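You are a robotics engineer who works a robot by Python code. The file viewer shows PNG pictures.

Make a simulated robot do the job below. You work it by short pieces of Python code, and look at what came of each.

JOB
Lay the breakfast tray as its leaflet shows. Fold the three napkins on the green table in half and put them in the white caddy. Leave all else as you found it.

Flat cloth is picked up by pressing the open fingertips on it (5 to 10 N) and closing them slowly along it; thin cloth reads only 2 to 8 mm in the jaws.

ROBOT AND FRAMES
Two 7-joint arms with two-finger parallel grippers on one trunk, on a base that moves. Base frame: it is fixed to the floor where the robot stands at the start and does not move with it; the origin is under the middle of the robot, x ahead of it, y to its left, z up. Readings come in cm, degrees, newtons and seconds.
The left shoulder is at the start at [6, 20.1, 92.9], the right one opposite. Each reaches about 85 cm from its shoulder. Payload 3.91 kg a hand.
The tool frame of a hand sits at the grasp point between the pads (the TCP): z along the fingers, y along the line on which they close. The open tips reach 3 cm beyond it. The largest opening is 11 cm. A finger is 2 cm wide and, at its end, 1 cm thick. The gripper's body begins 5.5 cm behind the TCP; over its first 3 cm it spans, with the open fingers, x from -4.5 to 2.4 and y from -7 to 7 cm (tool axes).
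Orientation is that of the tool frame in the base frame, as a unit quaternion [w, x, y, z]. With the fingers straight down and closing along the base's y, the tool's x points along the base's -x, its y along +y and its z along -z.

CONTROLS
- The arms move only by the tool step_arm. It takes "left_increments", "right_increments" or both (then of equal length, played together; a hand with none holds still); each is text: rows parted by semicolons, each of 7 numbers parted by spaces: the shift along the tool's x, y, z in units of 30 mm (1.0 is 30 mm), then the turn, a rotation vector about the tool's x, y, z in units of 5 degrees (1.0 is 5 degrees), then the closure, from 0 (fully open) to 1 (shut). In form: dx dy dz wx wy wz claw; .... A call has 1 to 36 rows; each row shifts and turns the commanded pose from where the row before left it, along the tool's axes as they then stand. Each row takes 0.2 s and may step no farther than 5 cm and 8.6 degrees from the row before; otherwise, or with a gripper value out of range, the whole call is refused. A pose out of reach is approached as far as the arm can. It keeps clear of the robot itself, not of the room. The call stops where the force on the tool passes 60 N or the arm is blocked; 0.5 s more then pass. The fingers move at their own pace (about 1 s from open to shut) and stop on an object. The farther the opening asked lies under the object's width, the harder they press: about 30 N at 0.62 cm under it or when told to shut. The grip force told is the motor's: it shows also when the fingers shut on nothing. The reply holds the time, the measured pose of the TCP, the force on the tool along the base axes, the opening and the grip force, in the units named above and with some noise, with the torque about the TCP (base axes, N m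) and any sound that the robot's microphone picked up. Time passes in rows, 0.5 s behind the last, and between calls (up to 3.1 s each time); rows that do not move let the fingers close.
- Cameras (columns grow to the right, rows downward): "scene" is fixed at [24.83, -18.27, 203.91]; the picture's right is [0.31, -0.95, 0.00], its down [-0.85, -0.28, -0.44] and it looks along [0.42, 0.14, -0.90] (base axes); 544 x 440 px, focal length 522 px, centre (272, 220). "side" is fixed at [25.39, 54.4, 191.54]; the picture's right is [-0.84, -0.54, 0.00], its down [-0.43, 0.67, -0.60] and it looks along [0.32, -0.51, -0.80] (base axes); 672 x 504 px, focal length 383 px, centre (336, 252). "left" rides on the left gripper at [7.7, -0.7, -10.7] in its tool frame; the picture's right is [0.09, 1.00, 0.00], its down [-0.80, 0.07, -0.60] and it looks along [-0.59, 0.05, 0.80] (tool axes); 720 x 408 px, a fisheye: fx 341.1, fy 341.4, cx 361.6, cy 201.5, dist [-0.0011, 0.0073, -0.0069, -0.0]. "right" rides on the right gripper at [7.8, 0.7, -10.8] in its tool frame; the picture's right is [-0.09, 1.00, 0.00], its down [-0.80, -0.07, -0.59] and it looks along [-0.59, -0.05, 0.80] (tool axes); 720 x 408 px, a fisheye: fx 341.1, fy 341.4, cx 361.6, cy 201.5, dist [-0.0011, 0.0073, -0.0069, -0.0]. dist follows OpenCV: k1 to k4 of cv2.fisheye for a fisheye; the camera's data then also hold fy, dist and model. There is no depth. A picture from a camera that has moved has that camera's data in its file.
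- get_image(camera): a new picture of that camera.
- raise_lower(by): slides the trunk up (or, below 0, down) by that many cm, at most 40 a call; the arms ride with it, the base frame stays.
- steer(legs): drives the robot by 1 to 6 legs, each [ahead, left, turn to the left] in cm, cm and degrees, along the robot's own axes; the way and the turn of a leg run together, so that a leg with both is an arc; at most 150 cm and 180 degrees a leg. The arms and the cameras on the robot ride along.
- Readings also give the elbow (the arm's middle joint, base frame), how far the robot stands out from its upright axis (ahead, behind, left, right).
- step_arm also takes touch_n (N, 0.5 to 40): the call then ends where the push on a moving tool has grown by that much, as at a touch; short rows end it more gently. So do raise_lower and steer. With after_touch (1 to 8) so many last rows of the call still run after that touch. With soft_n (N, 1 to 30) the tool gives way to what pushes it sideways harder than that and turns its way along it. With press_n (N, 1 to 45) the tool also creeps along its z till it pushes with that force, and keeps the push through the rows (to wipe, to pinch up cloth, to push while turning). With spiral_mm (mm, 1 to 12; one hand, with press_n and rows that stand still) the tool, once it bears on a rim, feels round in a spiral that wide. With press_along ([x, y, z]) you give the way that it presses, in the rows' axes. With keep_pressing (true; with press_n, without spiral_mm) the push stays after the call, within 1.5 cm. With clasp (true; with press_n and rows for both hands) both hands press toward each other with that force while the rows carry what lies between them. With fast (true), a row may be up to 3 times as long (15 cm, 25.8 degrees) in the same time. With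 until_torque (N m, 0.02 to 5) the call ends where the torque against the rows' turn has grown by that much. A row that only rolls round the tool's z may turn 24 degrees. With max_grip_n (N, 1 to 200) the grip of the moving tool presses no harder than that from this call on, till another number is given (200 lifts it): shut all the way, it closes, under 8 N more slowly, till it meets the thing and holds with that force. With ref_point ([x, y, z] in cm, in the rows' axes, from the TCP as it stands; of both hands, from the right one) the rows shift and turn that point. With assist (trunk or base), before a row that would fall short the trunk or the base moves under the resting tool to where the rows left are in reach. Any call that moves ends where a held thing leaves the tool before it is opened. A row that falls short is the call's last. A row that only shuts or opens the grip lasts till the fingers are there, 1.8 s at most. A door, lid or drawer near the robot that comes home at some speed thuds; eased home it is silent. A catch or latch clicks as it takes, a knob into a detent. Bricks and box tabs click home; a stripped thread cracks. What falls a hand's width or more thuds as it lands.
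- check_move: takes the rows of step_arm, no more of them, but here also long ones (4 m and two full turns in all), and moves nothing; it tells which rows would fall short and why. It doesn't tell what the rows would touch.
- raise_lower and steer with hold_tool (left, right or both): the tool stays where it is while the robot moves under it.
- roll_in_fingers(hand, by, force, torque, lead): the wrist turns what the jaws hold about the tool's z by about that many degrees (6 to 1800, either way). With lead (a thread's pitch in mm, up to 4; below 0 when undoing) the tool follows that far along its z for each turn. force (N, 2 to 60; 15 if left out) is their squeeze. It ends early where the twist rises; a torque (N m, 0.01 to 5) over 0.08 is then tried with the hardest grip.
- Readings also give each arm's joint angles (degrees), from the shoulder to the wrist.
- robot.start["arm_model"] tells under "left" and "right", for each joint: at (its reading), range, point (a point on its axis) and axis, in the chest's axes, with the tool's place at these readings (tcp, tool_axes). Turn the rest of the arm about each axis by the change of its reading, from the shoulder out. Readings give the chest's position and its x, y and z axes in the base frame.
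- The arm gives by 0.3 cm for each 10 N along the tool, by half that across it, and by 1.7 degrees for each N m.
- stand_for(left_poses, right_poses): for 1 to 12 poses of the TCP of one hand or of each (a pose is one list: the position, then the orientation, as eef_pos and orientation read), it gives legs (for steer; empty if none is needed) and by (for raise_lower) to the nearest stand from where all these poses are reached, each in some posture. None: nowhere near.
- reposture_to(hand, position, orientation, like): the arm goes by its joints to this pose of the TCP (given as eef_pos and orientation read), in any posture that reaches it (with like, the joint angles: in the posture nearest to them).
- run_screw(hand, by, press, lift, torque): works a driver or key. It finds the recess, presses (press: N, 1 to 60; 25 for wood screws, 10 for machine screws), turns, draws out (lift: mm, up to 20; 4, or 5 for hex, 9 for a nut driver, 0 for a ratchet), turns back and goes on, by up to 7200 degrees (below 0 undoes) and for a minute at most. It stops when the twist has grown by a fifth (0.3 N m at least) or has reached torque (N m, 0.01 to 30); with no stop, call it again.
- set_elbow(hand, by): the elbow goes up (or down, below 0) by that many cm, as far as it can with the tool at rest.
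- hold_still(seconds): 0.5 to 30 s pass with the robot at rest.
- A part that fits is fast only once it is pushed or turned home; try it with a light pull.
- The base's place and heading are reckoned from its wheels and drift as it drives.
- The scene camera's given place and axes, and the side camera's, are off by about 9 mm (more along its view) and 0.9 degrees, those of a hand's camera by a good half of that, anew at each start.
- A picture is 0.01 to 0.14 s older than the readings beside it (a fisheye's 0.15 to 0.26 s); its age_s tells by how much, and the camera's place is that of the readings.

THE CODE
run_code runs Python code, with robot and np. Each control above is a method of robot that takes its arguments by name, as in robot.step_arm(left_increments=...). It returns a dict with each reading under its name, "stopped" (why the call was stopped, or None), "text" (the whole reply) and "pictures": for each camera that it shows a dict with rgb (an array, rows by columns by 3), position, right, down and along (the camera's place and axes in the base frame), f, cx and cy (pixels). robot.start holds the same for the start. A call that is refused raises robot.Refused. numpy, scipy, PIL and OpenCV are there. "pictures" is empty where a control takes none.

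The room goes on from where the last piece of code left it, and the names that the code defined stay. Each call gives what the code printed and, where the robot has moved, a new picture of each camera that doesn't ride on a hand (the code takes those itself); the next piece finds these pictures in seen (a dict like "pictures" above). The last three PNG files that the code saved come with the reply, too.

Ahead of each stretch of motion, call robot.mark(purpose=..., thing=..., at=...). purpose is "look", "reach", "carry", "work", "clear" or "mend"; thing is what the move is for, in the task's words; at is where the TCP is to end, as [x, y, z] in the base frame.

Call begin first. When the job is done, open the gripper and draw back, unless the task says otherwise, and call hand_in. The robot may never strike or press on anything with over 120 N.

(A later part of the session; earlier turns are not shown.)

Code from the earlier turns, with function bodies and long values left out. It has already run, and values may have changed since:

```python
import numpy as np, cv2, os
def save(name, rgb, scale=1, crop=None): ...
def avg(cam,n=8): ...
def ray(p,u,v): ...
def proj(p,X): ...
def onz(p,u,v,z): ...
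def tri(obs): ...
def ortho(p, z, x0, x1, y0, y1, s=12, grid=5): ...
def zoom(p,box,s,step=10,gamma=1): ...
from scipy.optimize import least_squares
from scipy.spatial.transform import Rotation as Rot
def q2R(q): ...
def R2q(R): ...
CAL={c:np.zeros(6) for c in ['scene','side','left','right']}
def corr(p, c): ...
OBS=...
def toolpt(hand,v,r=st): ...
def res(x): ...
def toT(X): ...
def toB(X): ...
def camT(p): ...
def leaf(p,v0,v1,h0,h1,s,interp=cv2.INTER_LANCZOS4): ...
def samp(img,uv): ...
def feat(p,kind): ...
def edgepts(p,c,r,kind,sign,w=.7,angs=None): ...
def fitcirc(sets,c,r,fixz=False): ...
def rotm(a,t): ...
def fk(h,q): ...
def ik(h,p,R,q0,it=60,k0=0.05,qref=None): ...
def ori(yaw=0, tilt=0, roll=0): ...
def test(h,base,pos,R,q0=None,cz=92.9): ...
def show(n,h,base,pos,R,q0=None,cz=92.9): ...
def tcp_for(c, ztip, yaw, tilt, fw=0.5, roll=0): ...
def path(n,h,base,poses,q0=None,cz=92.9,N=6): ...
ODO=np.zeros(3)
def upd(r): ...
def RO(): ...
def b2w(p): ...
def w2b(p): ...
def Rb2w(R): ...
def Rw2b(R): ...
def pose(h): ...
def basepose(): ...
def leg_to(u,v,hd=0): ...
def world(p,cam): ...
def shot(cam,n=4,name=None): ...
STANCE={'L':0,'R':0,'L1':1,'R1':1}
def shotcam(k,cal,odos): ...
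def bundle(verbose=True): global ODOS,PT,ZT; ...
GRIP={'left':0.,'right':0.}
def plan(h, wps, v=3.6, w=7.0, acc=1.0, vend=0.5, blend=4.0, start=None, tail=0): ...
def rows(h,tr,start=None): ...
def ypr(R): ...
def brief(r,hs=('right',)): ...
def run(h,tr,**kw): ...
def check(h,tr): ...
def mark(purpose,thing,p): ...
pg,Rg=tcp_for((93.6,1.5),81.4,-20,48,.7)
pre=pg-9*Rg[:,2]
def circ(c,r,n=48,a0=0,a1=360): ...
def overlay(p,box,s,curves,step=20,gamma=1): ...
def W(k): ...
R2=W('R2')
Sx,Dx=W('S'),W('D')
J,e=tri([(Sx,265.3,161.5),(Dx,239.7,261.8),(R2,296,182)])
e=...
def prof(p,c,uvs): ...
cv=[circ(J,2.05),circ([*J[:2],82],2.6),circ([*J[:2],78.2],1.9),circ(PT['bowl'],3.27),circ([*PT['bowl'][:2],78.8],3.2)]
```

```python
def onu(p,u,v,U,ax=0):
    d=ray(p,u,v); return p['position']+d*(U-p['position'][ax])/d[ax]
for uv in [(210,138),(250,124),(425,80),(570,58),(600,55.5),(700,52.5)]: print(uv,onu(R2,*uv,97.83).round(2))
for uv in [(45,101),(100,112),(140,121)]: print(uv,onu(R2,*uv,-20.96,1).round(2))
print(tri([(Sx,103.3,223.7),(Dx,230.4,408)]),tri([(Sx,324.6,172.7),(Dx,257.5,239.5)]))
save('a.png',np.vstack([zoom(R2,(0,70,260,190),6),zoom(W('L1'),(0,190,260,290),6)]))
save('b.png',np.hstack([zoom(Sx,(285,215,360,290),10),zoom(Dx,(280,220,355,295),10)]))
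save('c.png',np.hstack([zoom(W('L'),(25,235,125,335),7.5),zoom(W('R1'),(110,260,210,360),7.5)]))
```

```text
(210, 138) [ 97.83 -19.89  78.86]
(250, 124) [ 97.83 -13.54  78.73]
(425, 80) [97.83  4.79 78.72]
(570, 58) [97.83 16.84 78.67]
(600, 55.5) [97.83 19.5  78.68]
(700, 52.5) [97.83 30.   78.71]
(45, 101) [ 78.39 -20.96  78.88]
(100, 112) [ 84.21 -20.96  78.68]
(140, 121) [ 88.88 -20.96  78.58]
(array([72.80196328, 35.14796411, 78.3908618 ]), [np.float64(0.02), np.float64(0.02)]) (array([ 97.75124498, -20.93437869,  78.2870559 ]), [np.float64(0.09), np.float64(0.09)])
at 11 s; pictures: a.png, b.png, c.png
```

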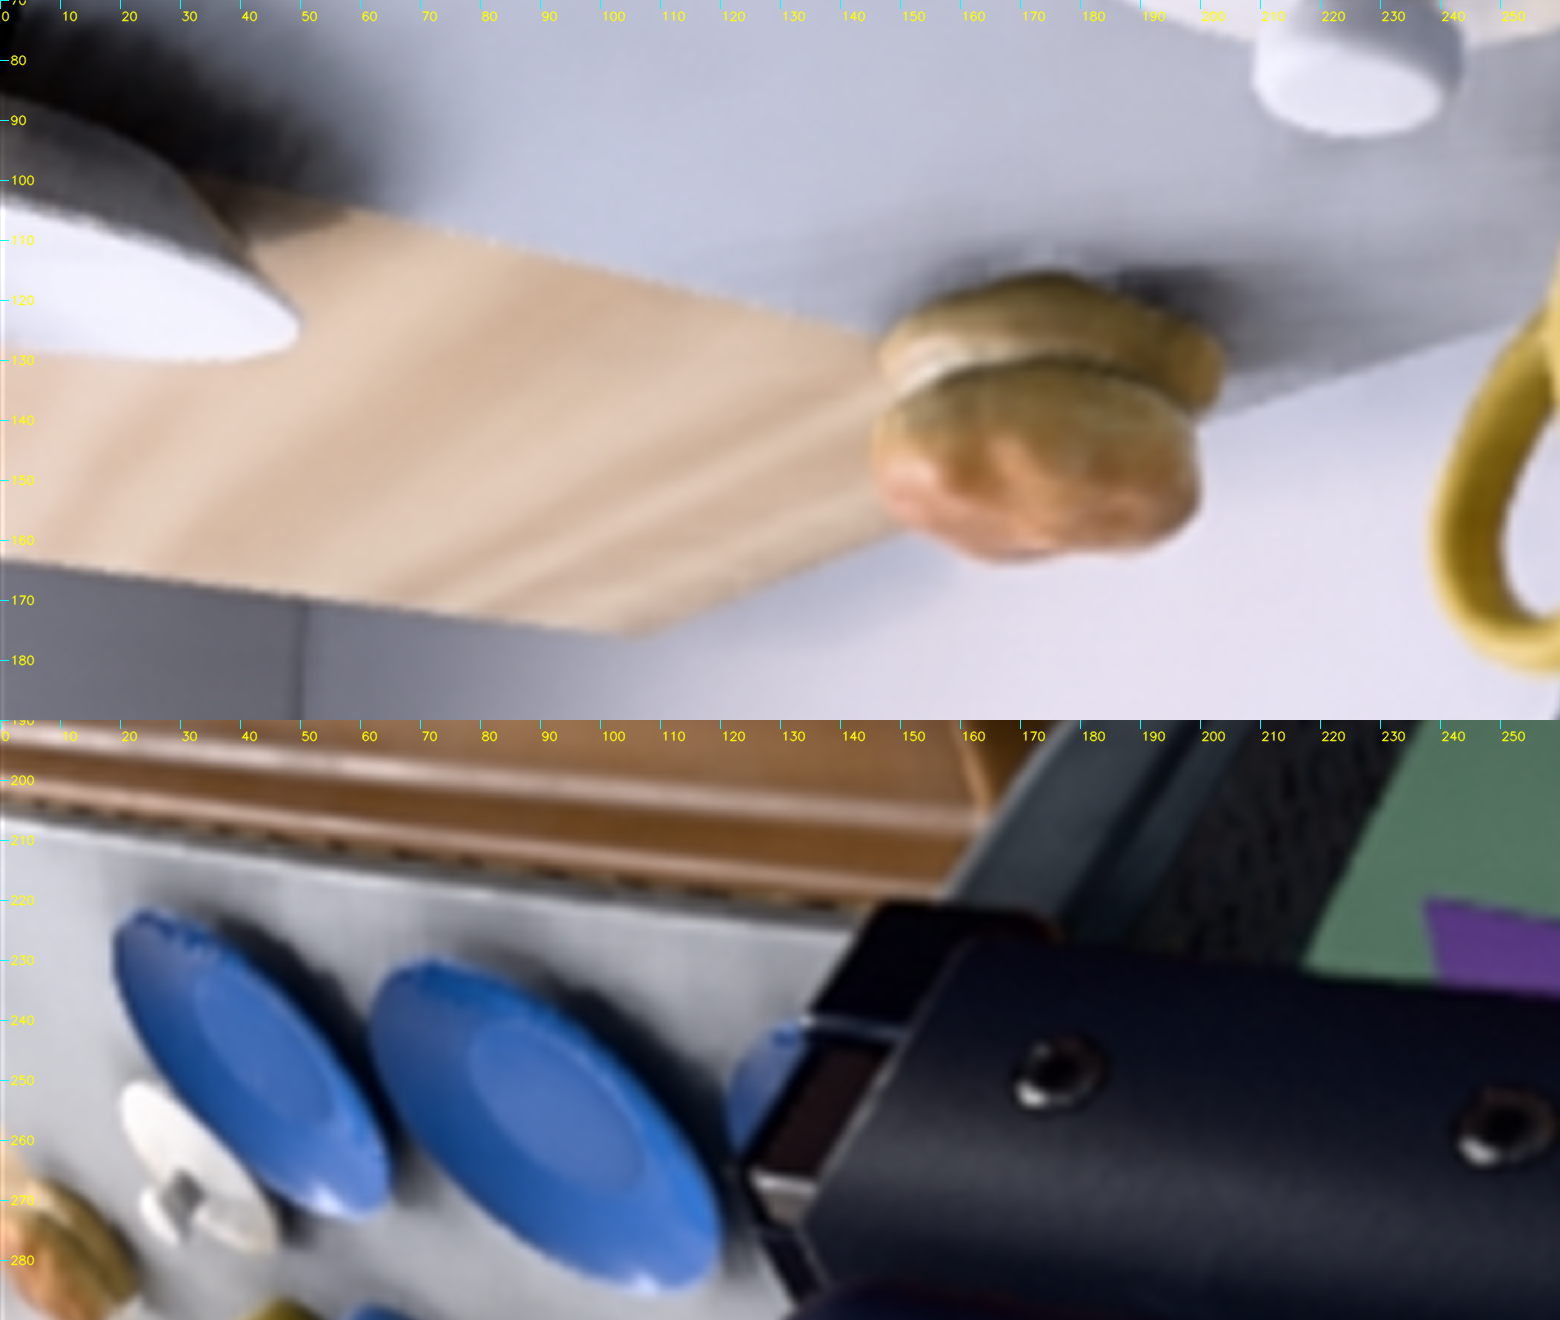

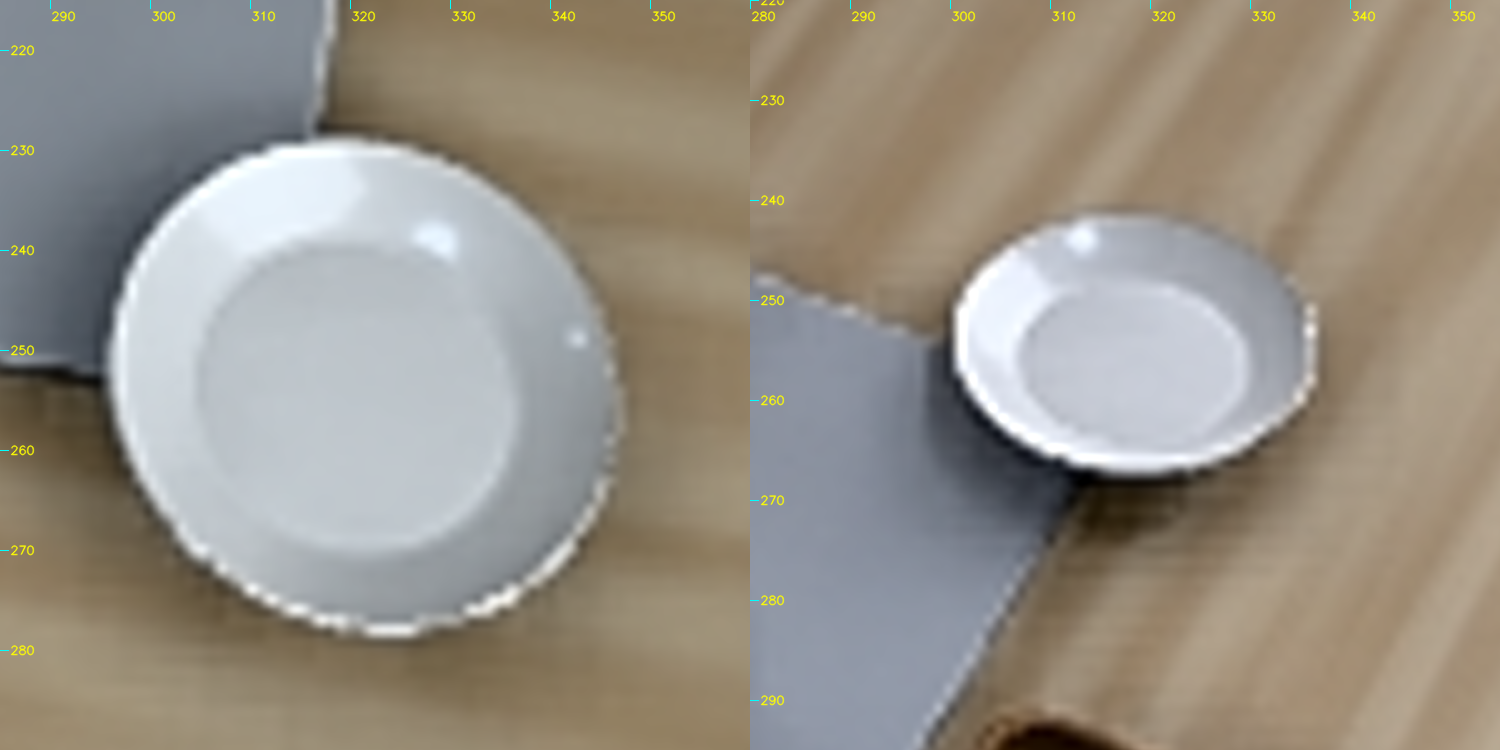

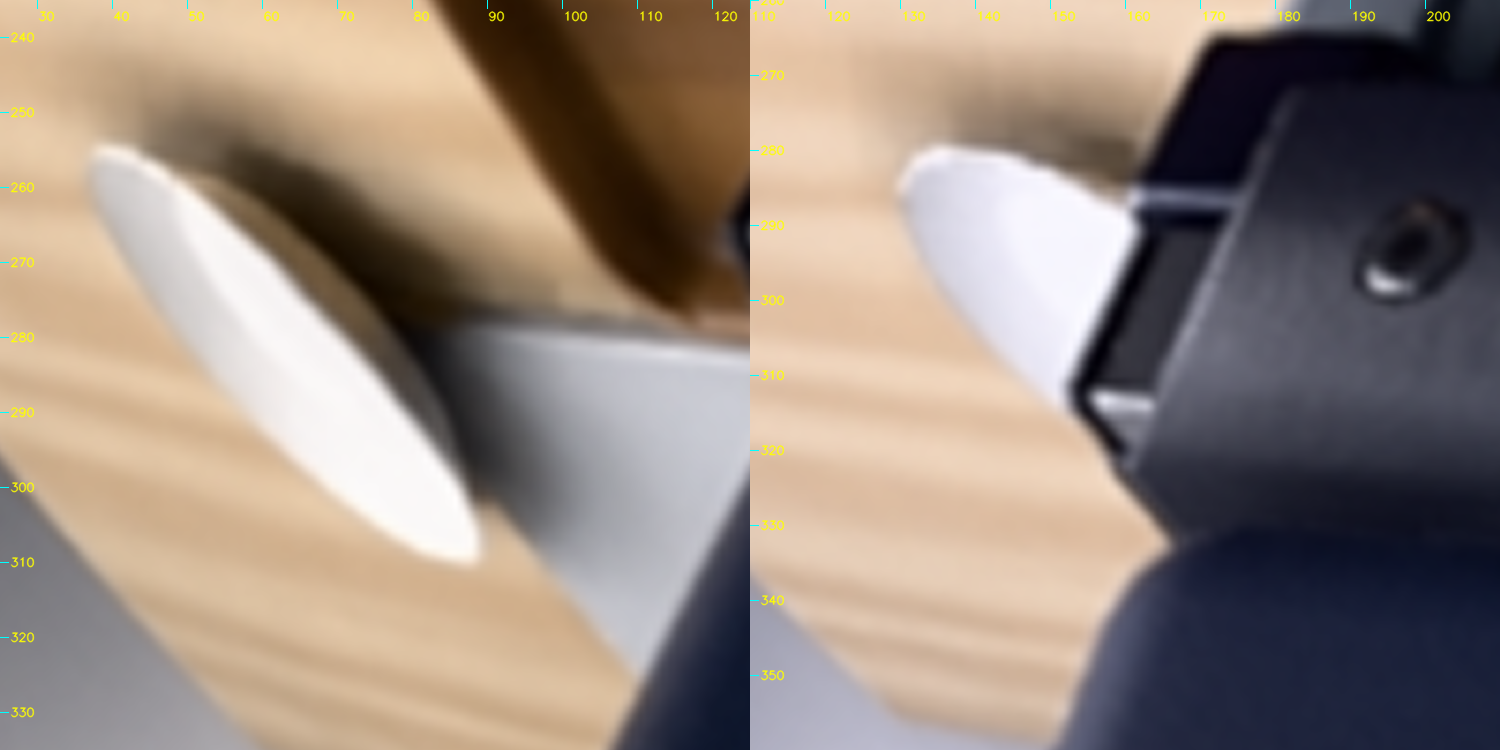

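```python
OBS['matFL']=(None,OBS['matFL'][1]); OBS['matBR']=(None,OBS['matBR'][1])
bundle(False); ODO[:]=ODOS[-1]; print(PT['bowl'],PT['cup3'],PT['knob'])
pg,Rg=tcp_for(PT['bowl'],81.7,-31,48,.43); pg=pg+0.15*Rg[:,1]
mark('reach','sugar bowl',pg)
tr=plan('right',[(pg-4.5*Rg[:,2],Rg,7.4),(pg,Rg)],v=2,blend=2,vend=.3); check('right',tr)
r=run('right',tr,touch_n=5)
print(pg)
R3=shot('right',4,'R3'); STANCE['R3']=1
save('a.png',zoom(R3,(120,0,620,330),3,20))
```

```text
cost 25.2 dof 88 max 2.5
[[-1.09 -0.09  0.88 -0.31 -0.71  0.48]
 [-0.04 -0.33 -0.54 -0.23 -0.14 -0.29]
 [ 0.39  0.16 -1.35  0.03 -0.04 -0.19]
 [-0.41 -0.39 -1.01  0.02 -0.11  0.4 ]] [77.69 77.67  0.94  5.53  2.97] 0.24 odo [[ 0.07 -0.22  0.18]]
[93.07768615  1.57285881 84.09009766] [92.64835461 11.68485942 84.6894893 ] [84.64182742 -3.496519   81.92700844]
7 rows: every row is in reach
right t 14.6 pos [91.66  2.63 83.68] yaw/tilt -30.5 47.8 y [0.511 0.859 0.005] F [-0.1, 0.7, 0.5] M [-0.05, 0.05, -0.02] w 7.41 gf 0.1 q [-12.8, 75.2, 5.1, 32.1, -69.8, 53.4, 69.8] chest z 92.88
  >> None | ["right joints allow a turn about the tool's z of: [100.0, -240.0]", 'stops so far: 1']
[91.61252547  2.62821118 83.70739182]
at 15 s; pictures: scene, side, a.png
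```

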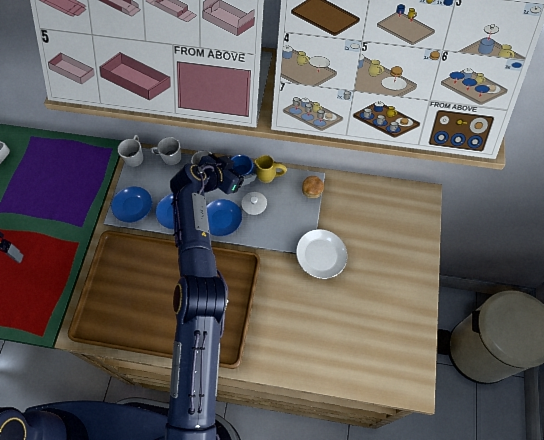

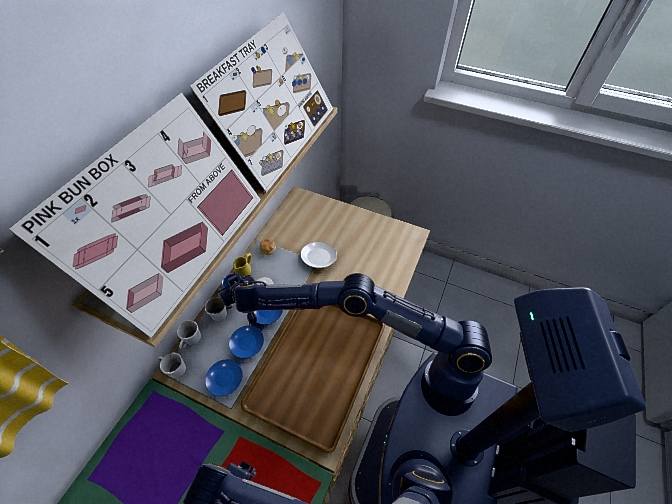

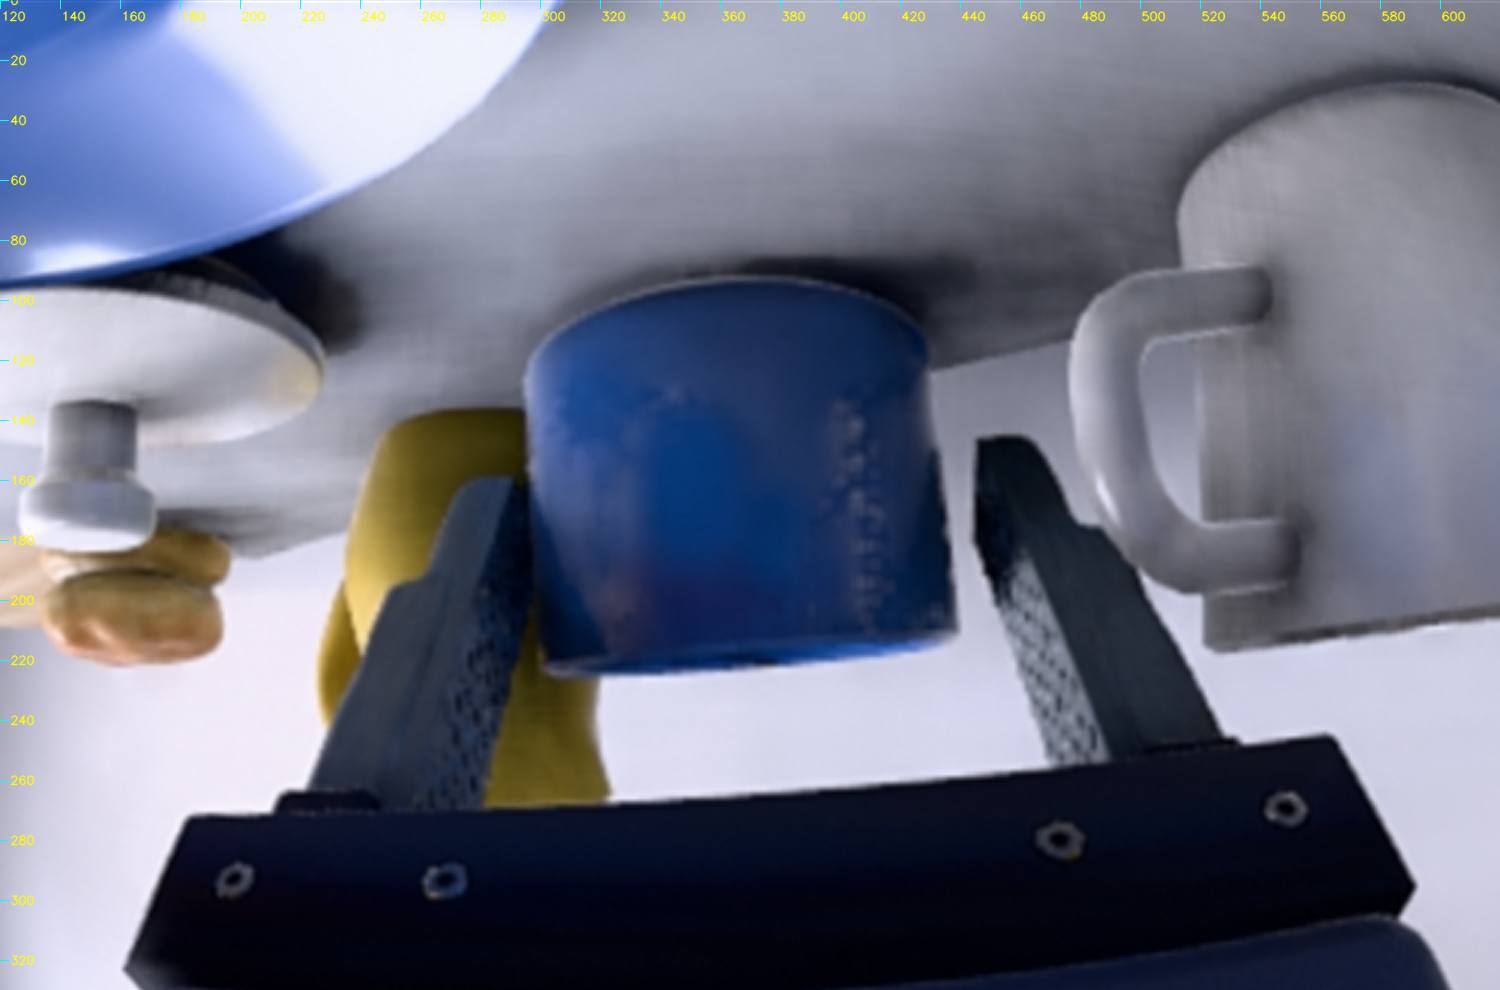

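```python
def cylfit(obs,c0,r=None):
    # obs: (cam,u,v) silhouette points of a vertical cylinder
    def rs(x):
        o=[]
        for p,u,v in obs:
            d=ray(p,u,v)[:2]; d/=np.linalg.norm(d); e=x[:2]-p['position'][:2]
            o.append(abs(d[0]*e[1]-d[1]*e[0])-(x[2] if r is None else r))
        return np.array(o+[1e-4*(x[2]-c0[2])])
    s=least_squares(rs,c0); return s.x.round(2),s.fun.round(2)
R2,R3,Sx,Dx=W('R2'),W('R3'),W('S'),W('D')
print(cylfit([(R2,320.3,72),(R2,321,100),(R2,322.3,135),(R2,413,72),(R2,416,100),(R2,420,130),(R3,295,132),(R3,300.5,215),(R3,430,122),(R3,439.5,208)],[93,1.5,3.27]))
print('knob',cylfit([(R2,209,80),(R2,244,78),(R3,126.5,172),(R3,172,170)],[84.6,-3.5,1]))
print('bun',cylfit([(R2,146,145),(R2,200,151),(R3,134,205),(R3,194,207)],[92.5,-18.5,2.6]))
save('a.png',np.vstack([ortho(Sx,79.8,67,74,-12,38,28),ortho(Dx,79.8,67,74,-12,38,28),ortho(W('L1'),79.8,67,74,-12,38,28),ortho(Sx,79.8,39,46,-12,38,28),ortho(W('R1'),79.8,39,46,-12,38,28),ortho(W('L'),79.8,39,46,-12,38,28)]))
```

```text
(array([93.35,  1.48,  3.32]), array([-0.02, -0.  ,  0.01,  0.01, -0.03, -0.  ,  0.05, -0.03,  0.02,
        0.01,  0.  ]))
knob (array([84.71, -3.54,  1.  ]), array([ 0.,  0., -0., -0., -0.]))
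bun (array([ 91.68, -18.49,   2.77]), array([ 0.01,  0.02, -0.01, -0.02,  0.  ]))
at 15 s; pictures: a.png
```

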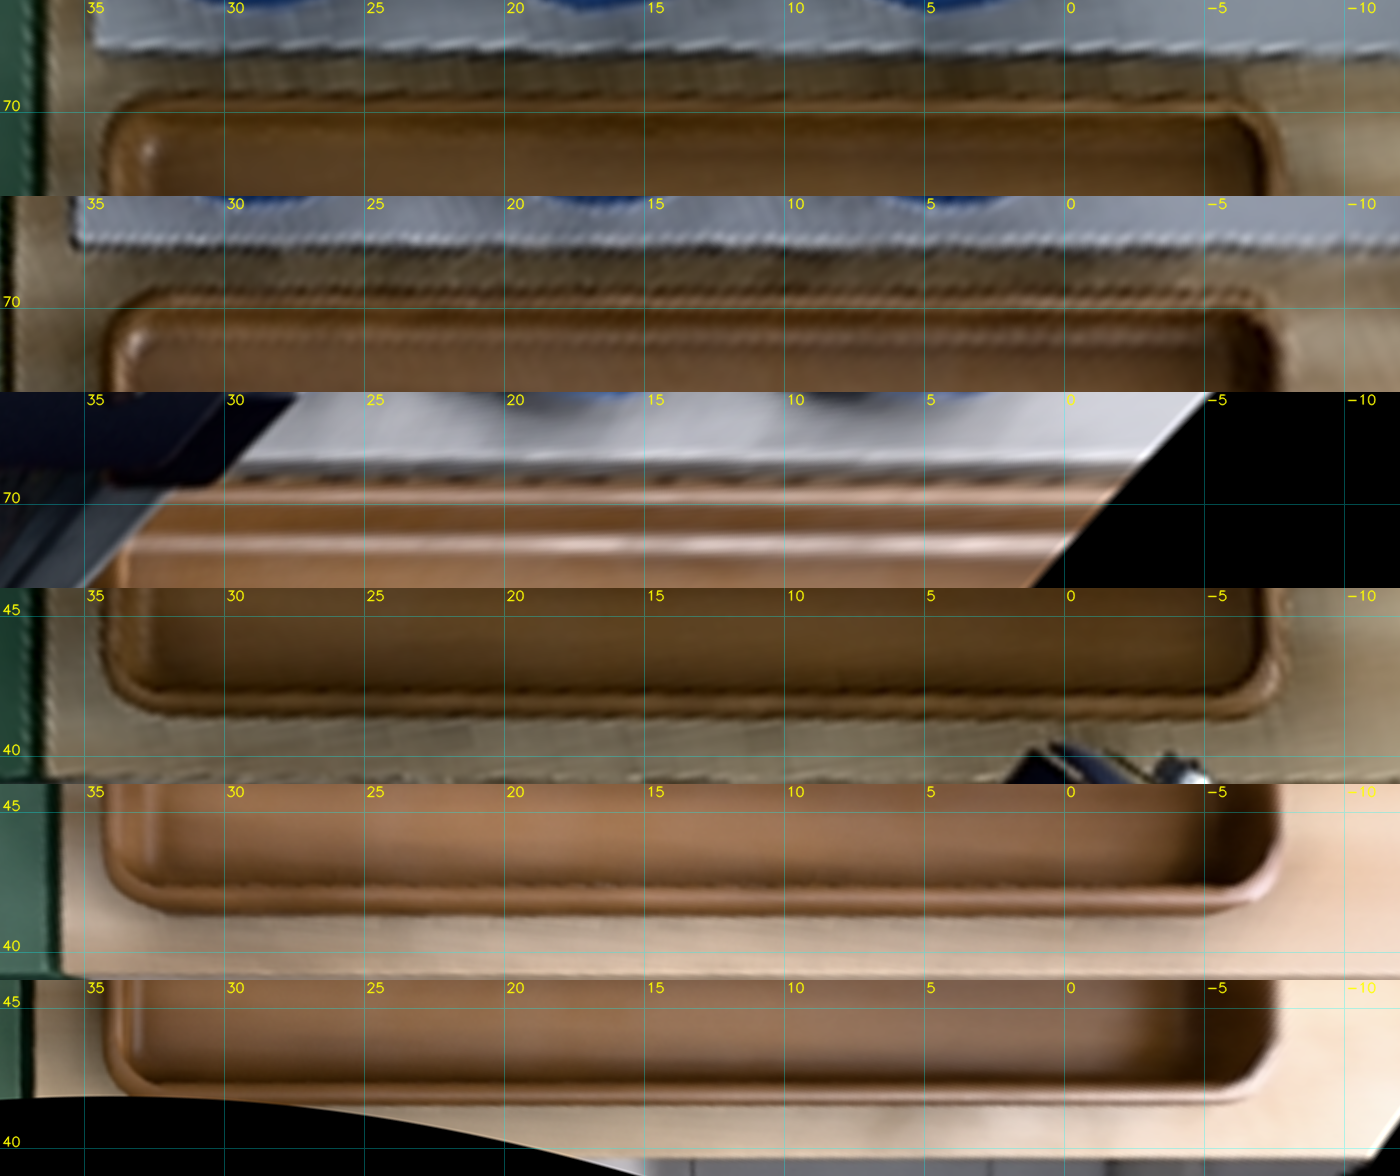

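```python
TC=np.array([56.07,13.25])
TG={'bowl':TC+(7.1,14.1),'jug':TC+(7.1,2.7),'plate':TC+(6.2,-11.9),'sL':TC+(-7.3,12.87),'sM':TC+(-7.3,0),'sR':TC+(-7.3,-12.87)}
def grip(h,width,n=1,to=None,**kw):
    p,R=pose(h); c=float(np.clip(1-width/11,0,1))
    tr=[(p,R,c)]*n if to is None else [(p+(np.array(to)-p)*(i+1)/n,R,c) for i in range(n)]
    return run(h,tr,**kw)
def Rz(a): return Rot.from_euler('z',a,degrees=True).as_matrix()
def held_pose(gp,gR,c,target,dyaw,dz=0):
    # TCP pose that takes the axis c (held at gp,gR) to target, turned by dyaw about the vertical
    off=gp-np.array([c[0],c[1],0]); return Rz(dyaw)@off+np.array([target[0],target[1],dz]),Rz(dyaw)@gR
p,R=pose('right'); fw=np.array([np.cos(np.radians(-31)),np.sin(np.radians(-31)),0])
p1=p+.3*fw-.12*R[:,1]
r=run('right',[(p1,R,GRIP['right']),(p1,R,1.),(p1,R,1.)],max_grip_n=20)
gp,gR=pose('right'); F0=np.array(r['right_force'])
```

```text
right t 15.9 pos [91.84  2.39 83.71] yaw/tilt -30.8 47.8 y [0.514 0.858 0.002] F [0.1, -0.2, 0.1] M [0.02, 0.02, 0.04] w 6.51 gf 17.8 q [-12.7, 75.7, 5.3, 30.9, -69.5, 53.8, 68.8] chest z 92.88
  >> None | ['left_mean force: [0.05, -0.33, -0.06]', 'right_mean force: [-0.05, -0.08, 0.11]', "right joints allow a turn about the tool's z of: [100.0, -240.0]", 'stops so far: 1']
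at 16 s; pictures: scene, side
```

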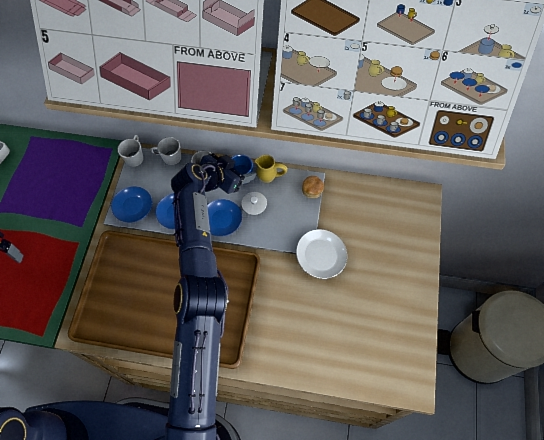

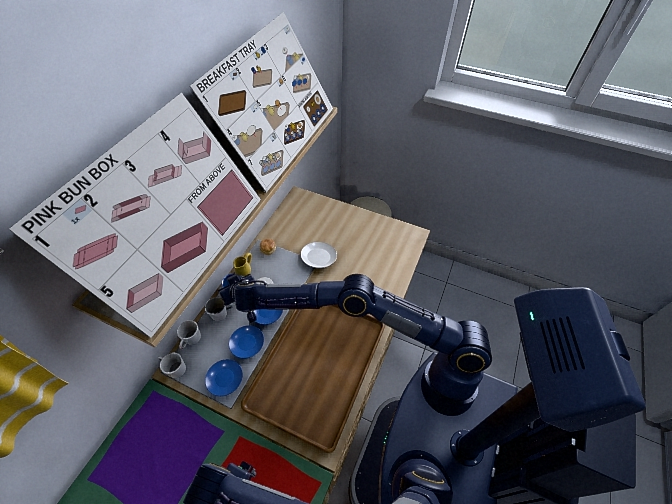

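```python
cb=np.array([93.35,1.48])
pp,pR=held_pose(gp,gR,cb,TG['bowl'],36)
mark('carry','sugar bowl',pp)
tr=plan('right',[(gp+[-2.5,.8,7],gR),(gp+[-11,4,8],Rz(8)@gR),(pp+[0,0,7],pR),(pp+[0,0,1.2],pR)],blend=3.5)
c=check('right',tr)
if 'every row' in c['text']:
    r=run('right',tr)
    R4=shot('right',4,'R4'); STANCE['R4']=1
    save('a.png',zoom(R4,(0,0,720,330),2.2,20))
```

```text
18 rows: every row is in reach
right t 19.9 pos [61.3  27.08 84.9 ] yaw/tilt 5.3 47.8 y [-0.092  0.996  0.001] F [-0.1, 0.5, -1.2] M [-0.04, 0.01, -0.04] w 6.51 gf 17.6 q [-39.2, 48.6, 9.7, 102.2, -95.8, 45.7, 111.6] chest z 92.94
  >> None | ["right joints allow a turn about the tool's z of: [60.0, -280.0]", 'stops so far: 1']
at 20 s; pictures: scene, side, a.png
```

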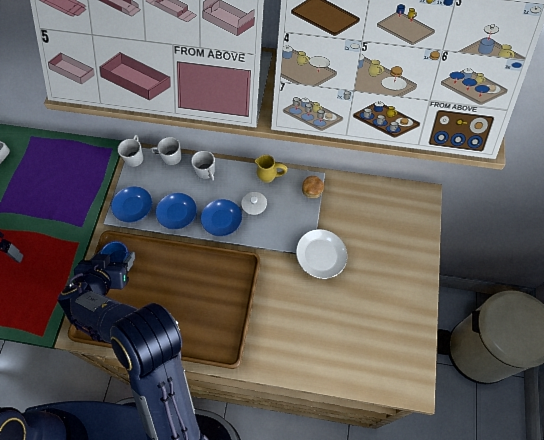

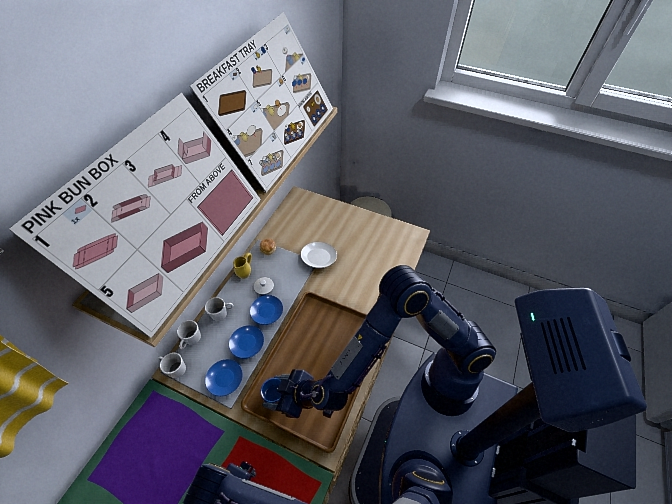

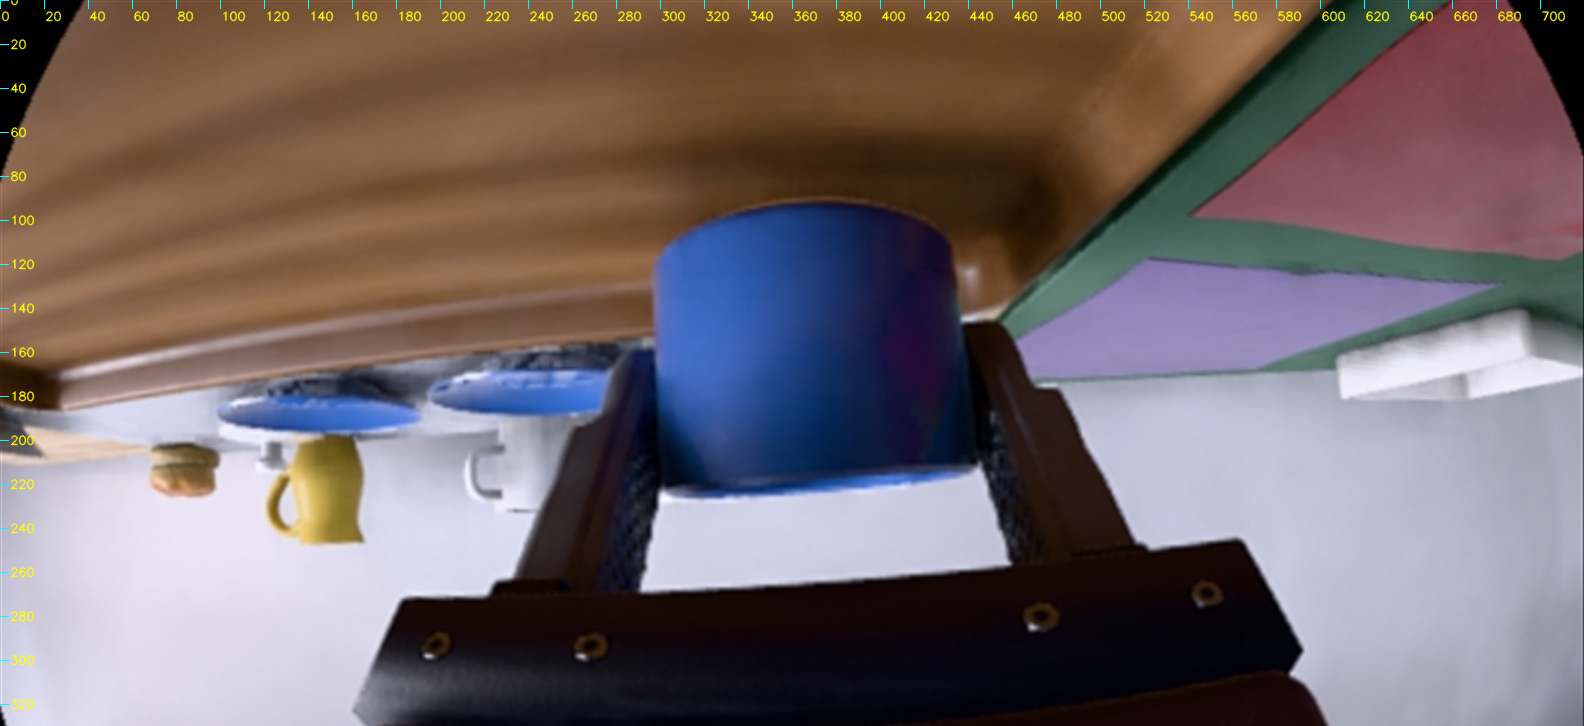

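```python
def setdown(h,xy,R,zmin,step=.2,touch=2.5,**kw):
    p,_=pose(h); n=int(np.ceil((p[2]-zmin)/step)); tr=[]
    for i in range(n):
        f=min(1,(i+1)/2); tr.append((np.array([p[0]+(xy[0]-p[0])*f,p[1]+(xy[1]-p[1])*f,p[2]-(i+1)*(p[2]-zmin)/n]),R,GRIP[h]))
    return run(h,tr,touch_n=touch,**kw)
r=setdown('right',pp,pR,pp[2]-1.2)
print(pose('right')[0]-pp)
```

```text
right t 22.4 pos [61.4  27.18 83.3 ] yaw/tilt 5.5 47.8 y [-0.095  0.995  0.002] F [-0.2, 0.5, 0.1] M [0.02, 0.05, 0.01] w 6.51 gf 17.4 q [-39.2, 50.7, 9.0, 102.4, -98.6, 45.2, 114.9] chest z 92.93
  >> stopped in row 10 (right hand): the force on the tool changed by as much as was asked; the commanded pose now lies on the row's line, as far along as the tool got | ["right joints allow a turn about the tool's z of: [60.0, -280.0]", 'stops so far: 1', "stopped in row 10 (right hand): the force on the tool changed by as much as was asked; the commanded pose now lies on the row's line, as far along as the tool got"]
[-0.01103138 -0.01324145 -0.41      ]
at 22 s; pictures: scene, side
```

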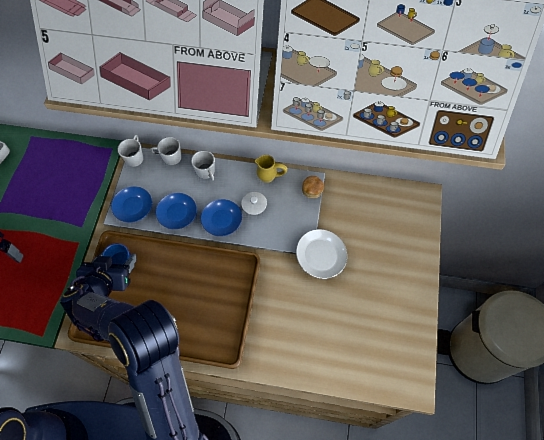

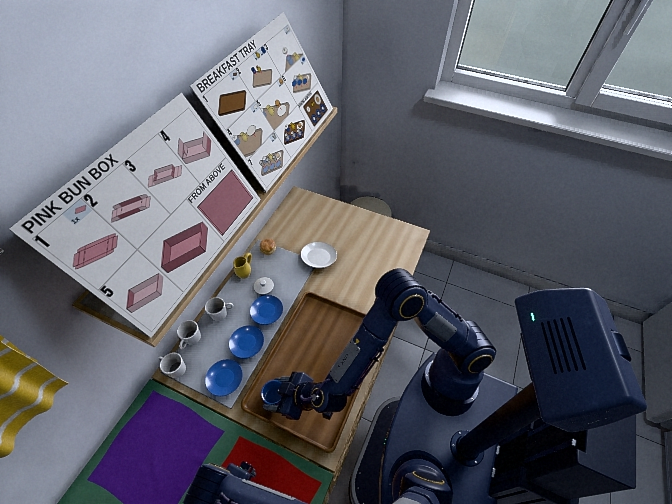

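```python
p,R=pose('right'); BOWL_AT=TG['bowl'].copy()
R4=W('R4')
print('jug',cylfit([(R2,264,103),(R3,235,183),(R4,132.5,217),(R4,164.5,215)],[93.7,-5.2,2.7]))
jc=np.array([93.85,-5.25])
pg,Rg=tcp_for(jc,81.3,-38,50,.5); pre=pg-7*Rg[:,2]
mark('clear','sugar bowl',p-7*R[:,2])
r=grip('right',8.0)
R5=shot('right',3,'R5'); STANCE['R5']=1
mark('reach','milk jug',pg)
tr=plan('right',[(p-7.5*R[:,2]+[0,0,1],R),(np.array([68,13,92]),ori(-18,49)),(pre+[0,0,.8],Rg,7.0)],blend=4)
c=check('right',tr)
if 'every row' in c['text']:
    r=run('right',tr)
    R6=shot('right',4,'R6'); STANCE['R6']=1
    cv=[circ([*jc,81.7],2.78),circ([*jc,86.4],2.1),circ([*jc,78.9],1.9)]
    save('a.png',overlay(R6,(120,0,620,330),3,cv))
```

```text
jug (array([93.15, -4.66,  2.53]), array([-0.18,  0.03,  0.15, -0.  , -0.  ]))
right t 23.4 pos [61.38 27.28 83.32] yaw/tilt 5.0 47.8 y [-0.086  0.996  0.001] F [0.1, 0.1, 0.2] M [-0.01, 0.04, 0.0] w 8.03 gf 0.0 q [-39.4, 50.9, 9.0, 102.0, -97.9, 45.7, 114.7] chest z 92.94
  >> None | ['left_mean force: [-0.03, -0.48, 0.04]', 'right_mean force: [0.0, -0.01, 0.07]', "right joints allow a turn about the tool's z of: [60.0, -280.0]", 'stops so far: 1']
18 rows: every row is in reach
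right t 27.4 pos [88.24 -0.92 88.47] yaw/tilt -37.9 49.9 y [0.615 0.788 0.003] F [0.0, 0.2, -0.1] M [-0.02, 0.01, 0.01] w 7.02 gf 0.1 q [-13.9, 64.4, 2.0, 45.6, -72.6, 56.8, 79.9] chest z 92.95
  >> None | ["right joints allow a turn about the tool's z of: [90.0, -250.0]", 'stops so far: 1']
at 27 s; pictures: scene, side, a.png
```

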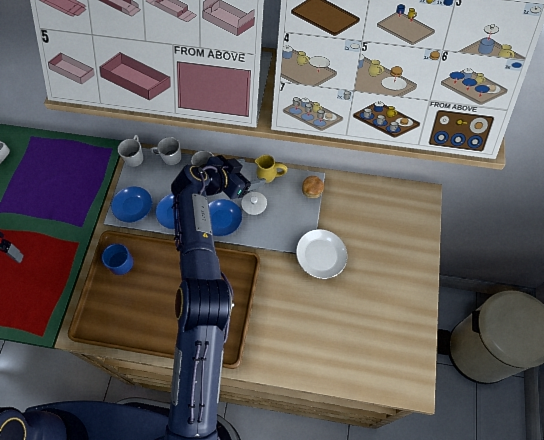

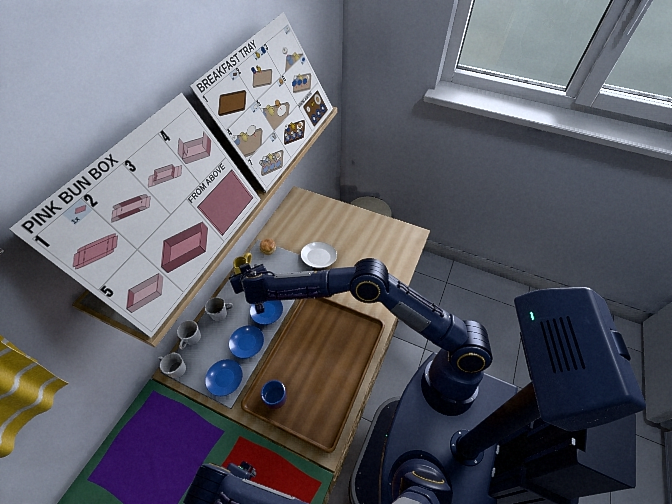

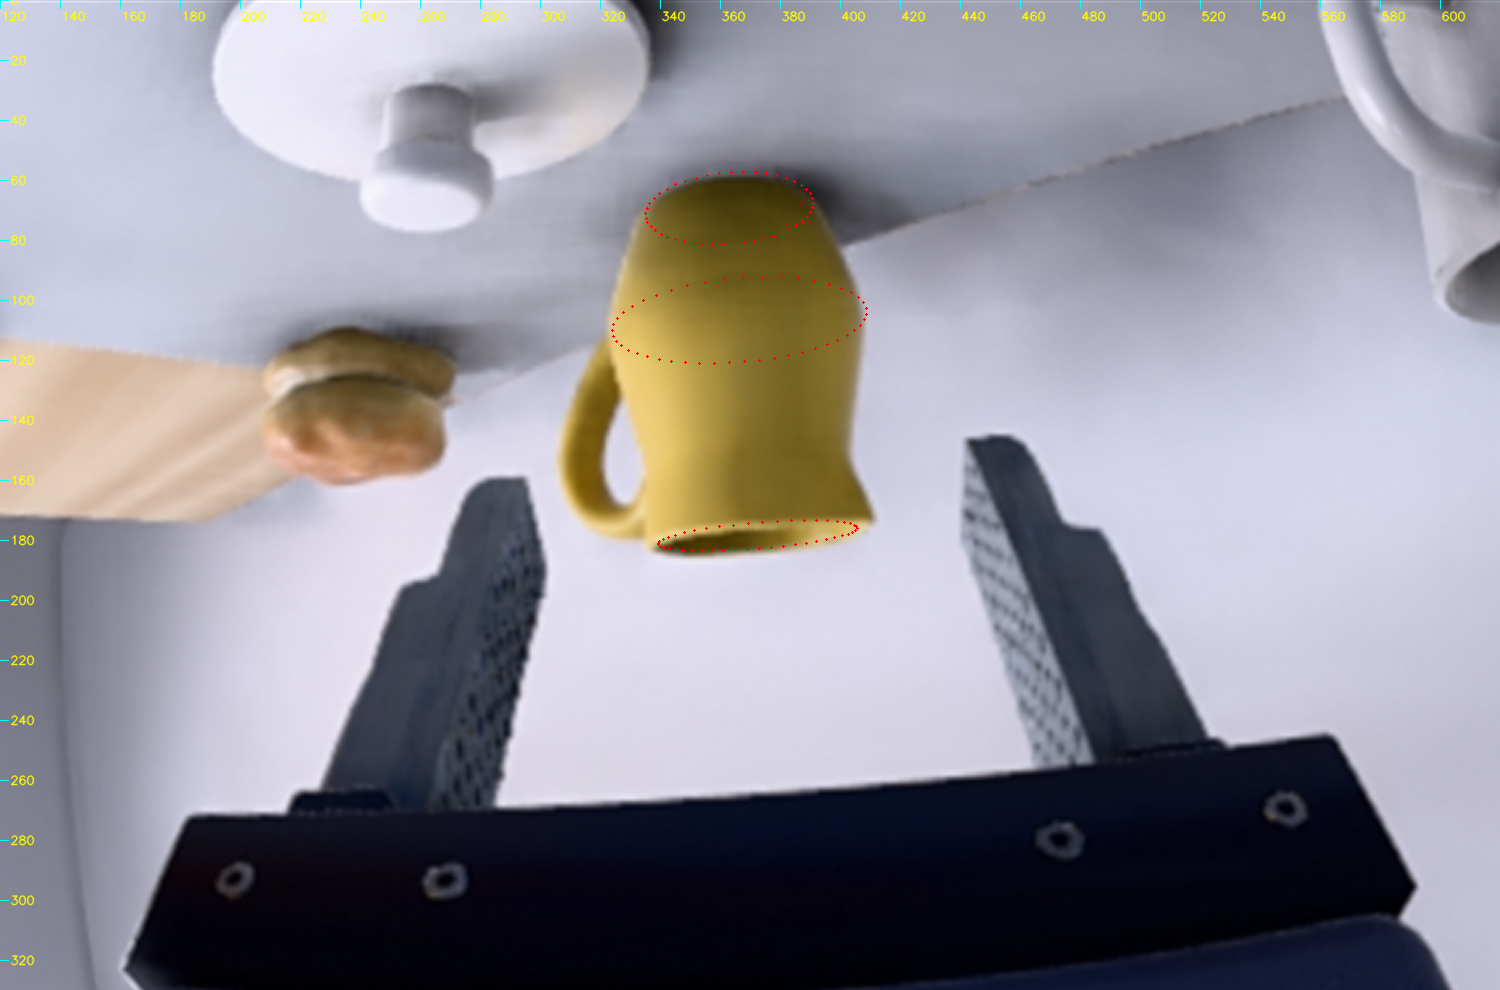

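```python
jc=np.array([93.8,-5.3]); pg,Rg=tcp_for(jc,81.3,-38,50,.5)
r=run('right',plan('right',[(pg-3*Rg[:,2],Rg),(pg,Rg)],v=2,blend=2,vend=.3),touch_n=5)
R7=shot('right',3,'R7'); STANCE['R7']=1
if not r['stopped']:
    r=grip('right',0,max_grip_n=22)
    gp,gR=pose('right')
    R8=shot('right',3)
    save('a.png',np.hstack([overlay(R7,(220,80,520,300),2.6,cv),overlay(R8,(220,80,520,300),2.6,cv)]))
```

```text
right t 30.8 pos [92.48 -4.19 83.3 ] yaw/tilt -37.7 50.0 y [0.615 0.789 0.005] F [0.2, 0.9, 0.1] M [-0.06, 0.07, -0.05] w 7.02 gf 0.1 q [-8.8, 76.1, 2.8, 28.8, -70.6, 53.8, 72.1] chest z 92.95
  >> None | ["right joints allow a turn about the tool's z of: [100.0, -240.0]", 'stops so far: 1']
right t 31.7 pos [92.46 -4.23 83.34] yaw/tilt -37.8 50.0 y [0.616 0.788 0.003] F [0.0, -0.7, 1.5] M [-0.01, 0.04, 0.0] w 5.5 gf 15.8 q [-8.8, 76.2, 2.8, 28.4, -70.5, 54.1, 71.7] chest z 92.95
  >> None | ['left_mean force: [-0.22, -0.53, -0.1]', 'right_mean force: [0.09, 0.58, 0.51]', "right joints allow a turn about the tool's z of: [100.0, -240.0]", 'stops so far: 1']
at 32 s; pictures: scene, side, a.png
```

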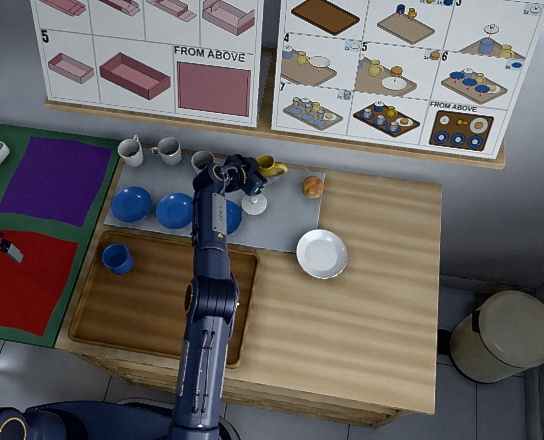

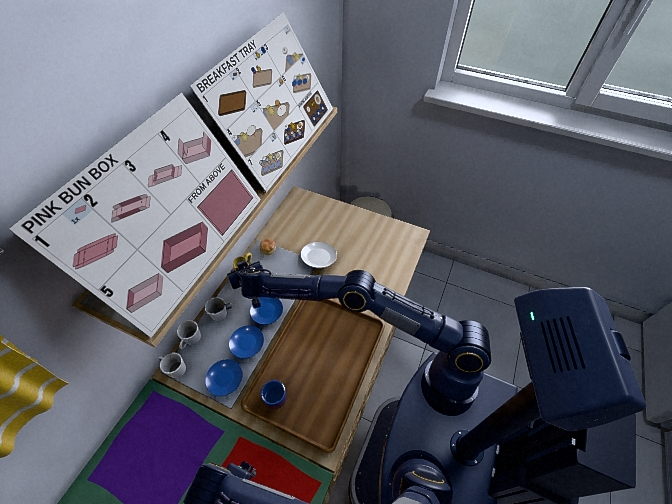

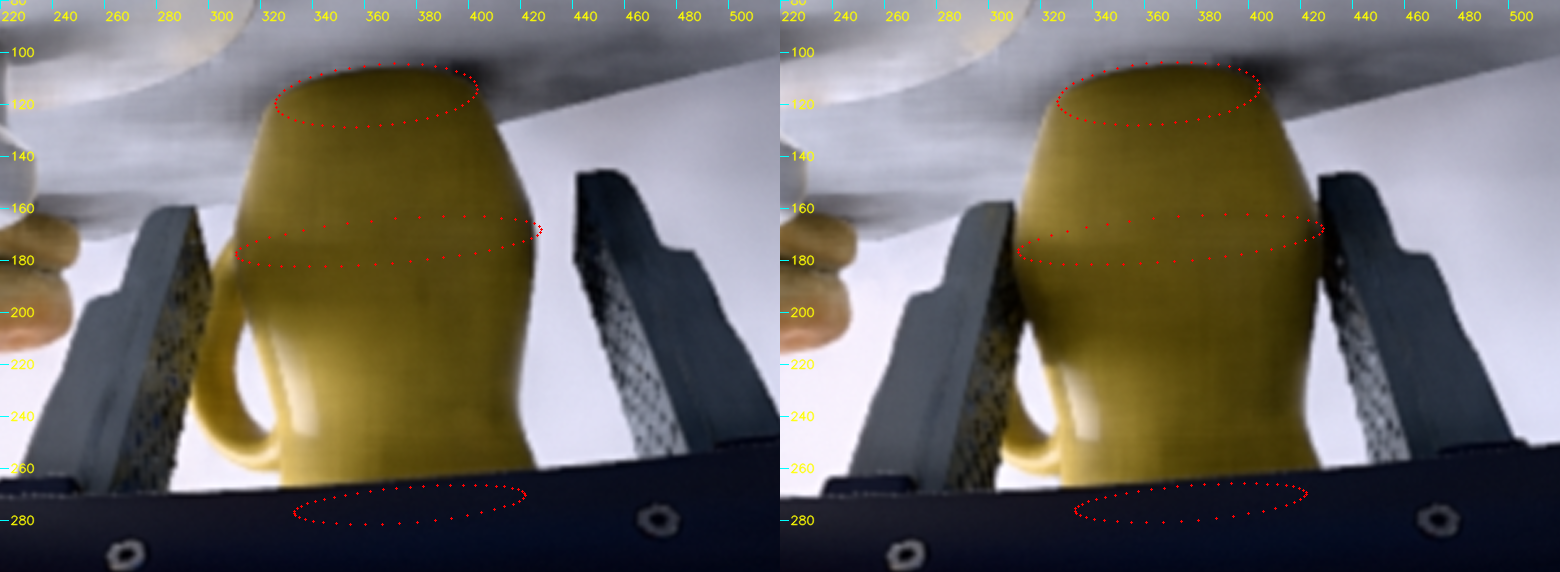

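```python
pp,pR=held_pose(gp,gR,jc,TG['jug'],0,-.41)
mark('carry','milk jug',pp)
tr=plan('right',[(gp+[-1.5,1,7],gR),(pp+[0,0,7],pR),(pp+[0,0,1.2],pR)],blend=3.5)
c=check('right',tr)
if 'every row' in c['text']:
    r=run('right',tr)
    R9=shot('right',3)
    p,R=pose('right'); d=p-gp
    save('a.png',overlay(R9,(100,0,720,330),2.5,[a+d for a in cv]))
```

```text
18 rows: every row is in reach
right t 35.9 pos [61.8  17.12 84.  ] yaw/tilt -38.0 49.9 y [0.616 0.788 0.001] F [-0.2, 1.0, -2.2] M [-0.03, 0.06, -0.01] w 5.5 gf 17.8 q [-42.4, 53.2, 2.1, 95.4, -76.1, 69.2, 128.5] chest z 92.95
  >> None | ["right joints allow a turn about the tool's z of: [40.0, -300.0]", 'stops so far: 1']
at 36 s; pictures: scene, side, a.png
```

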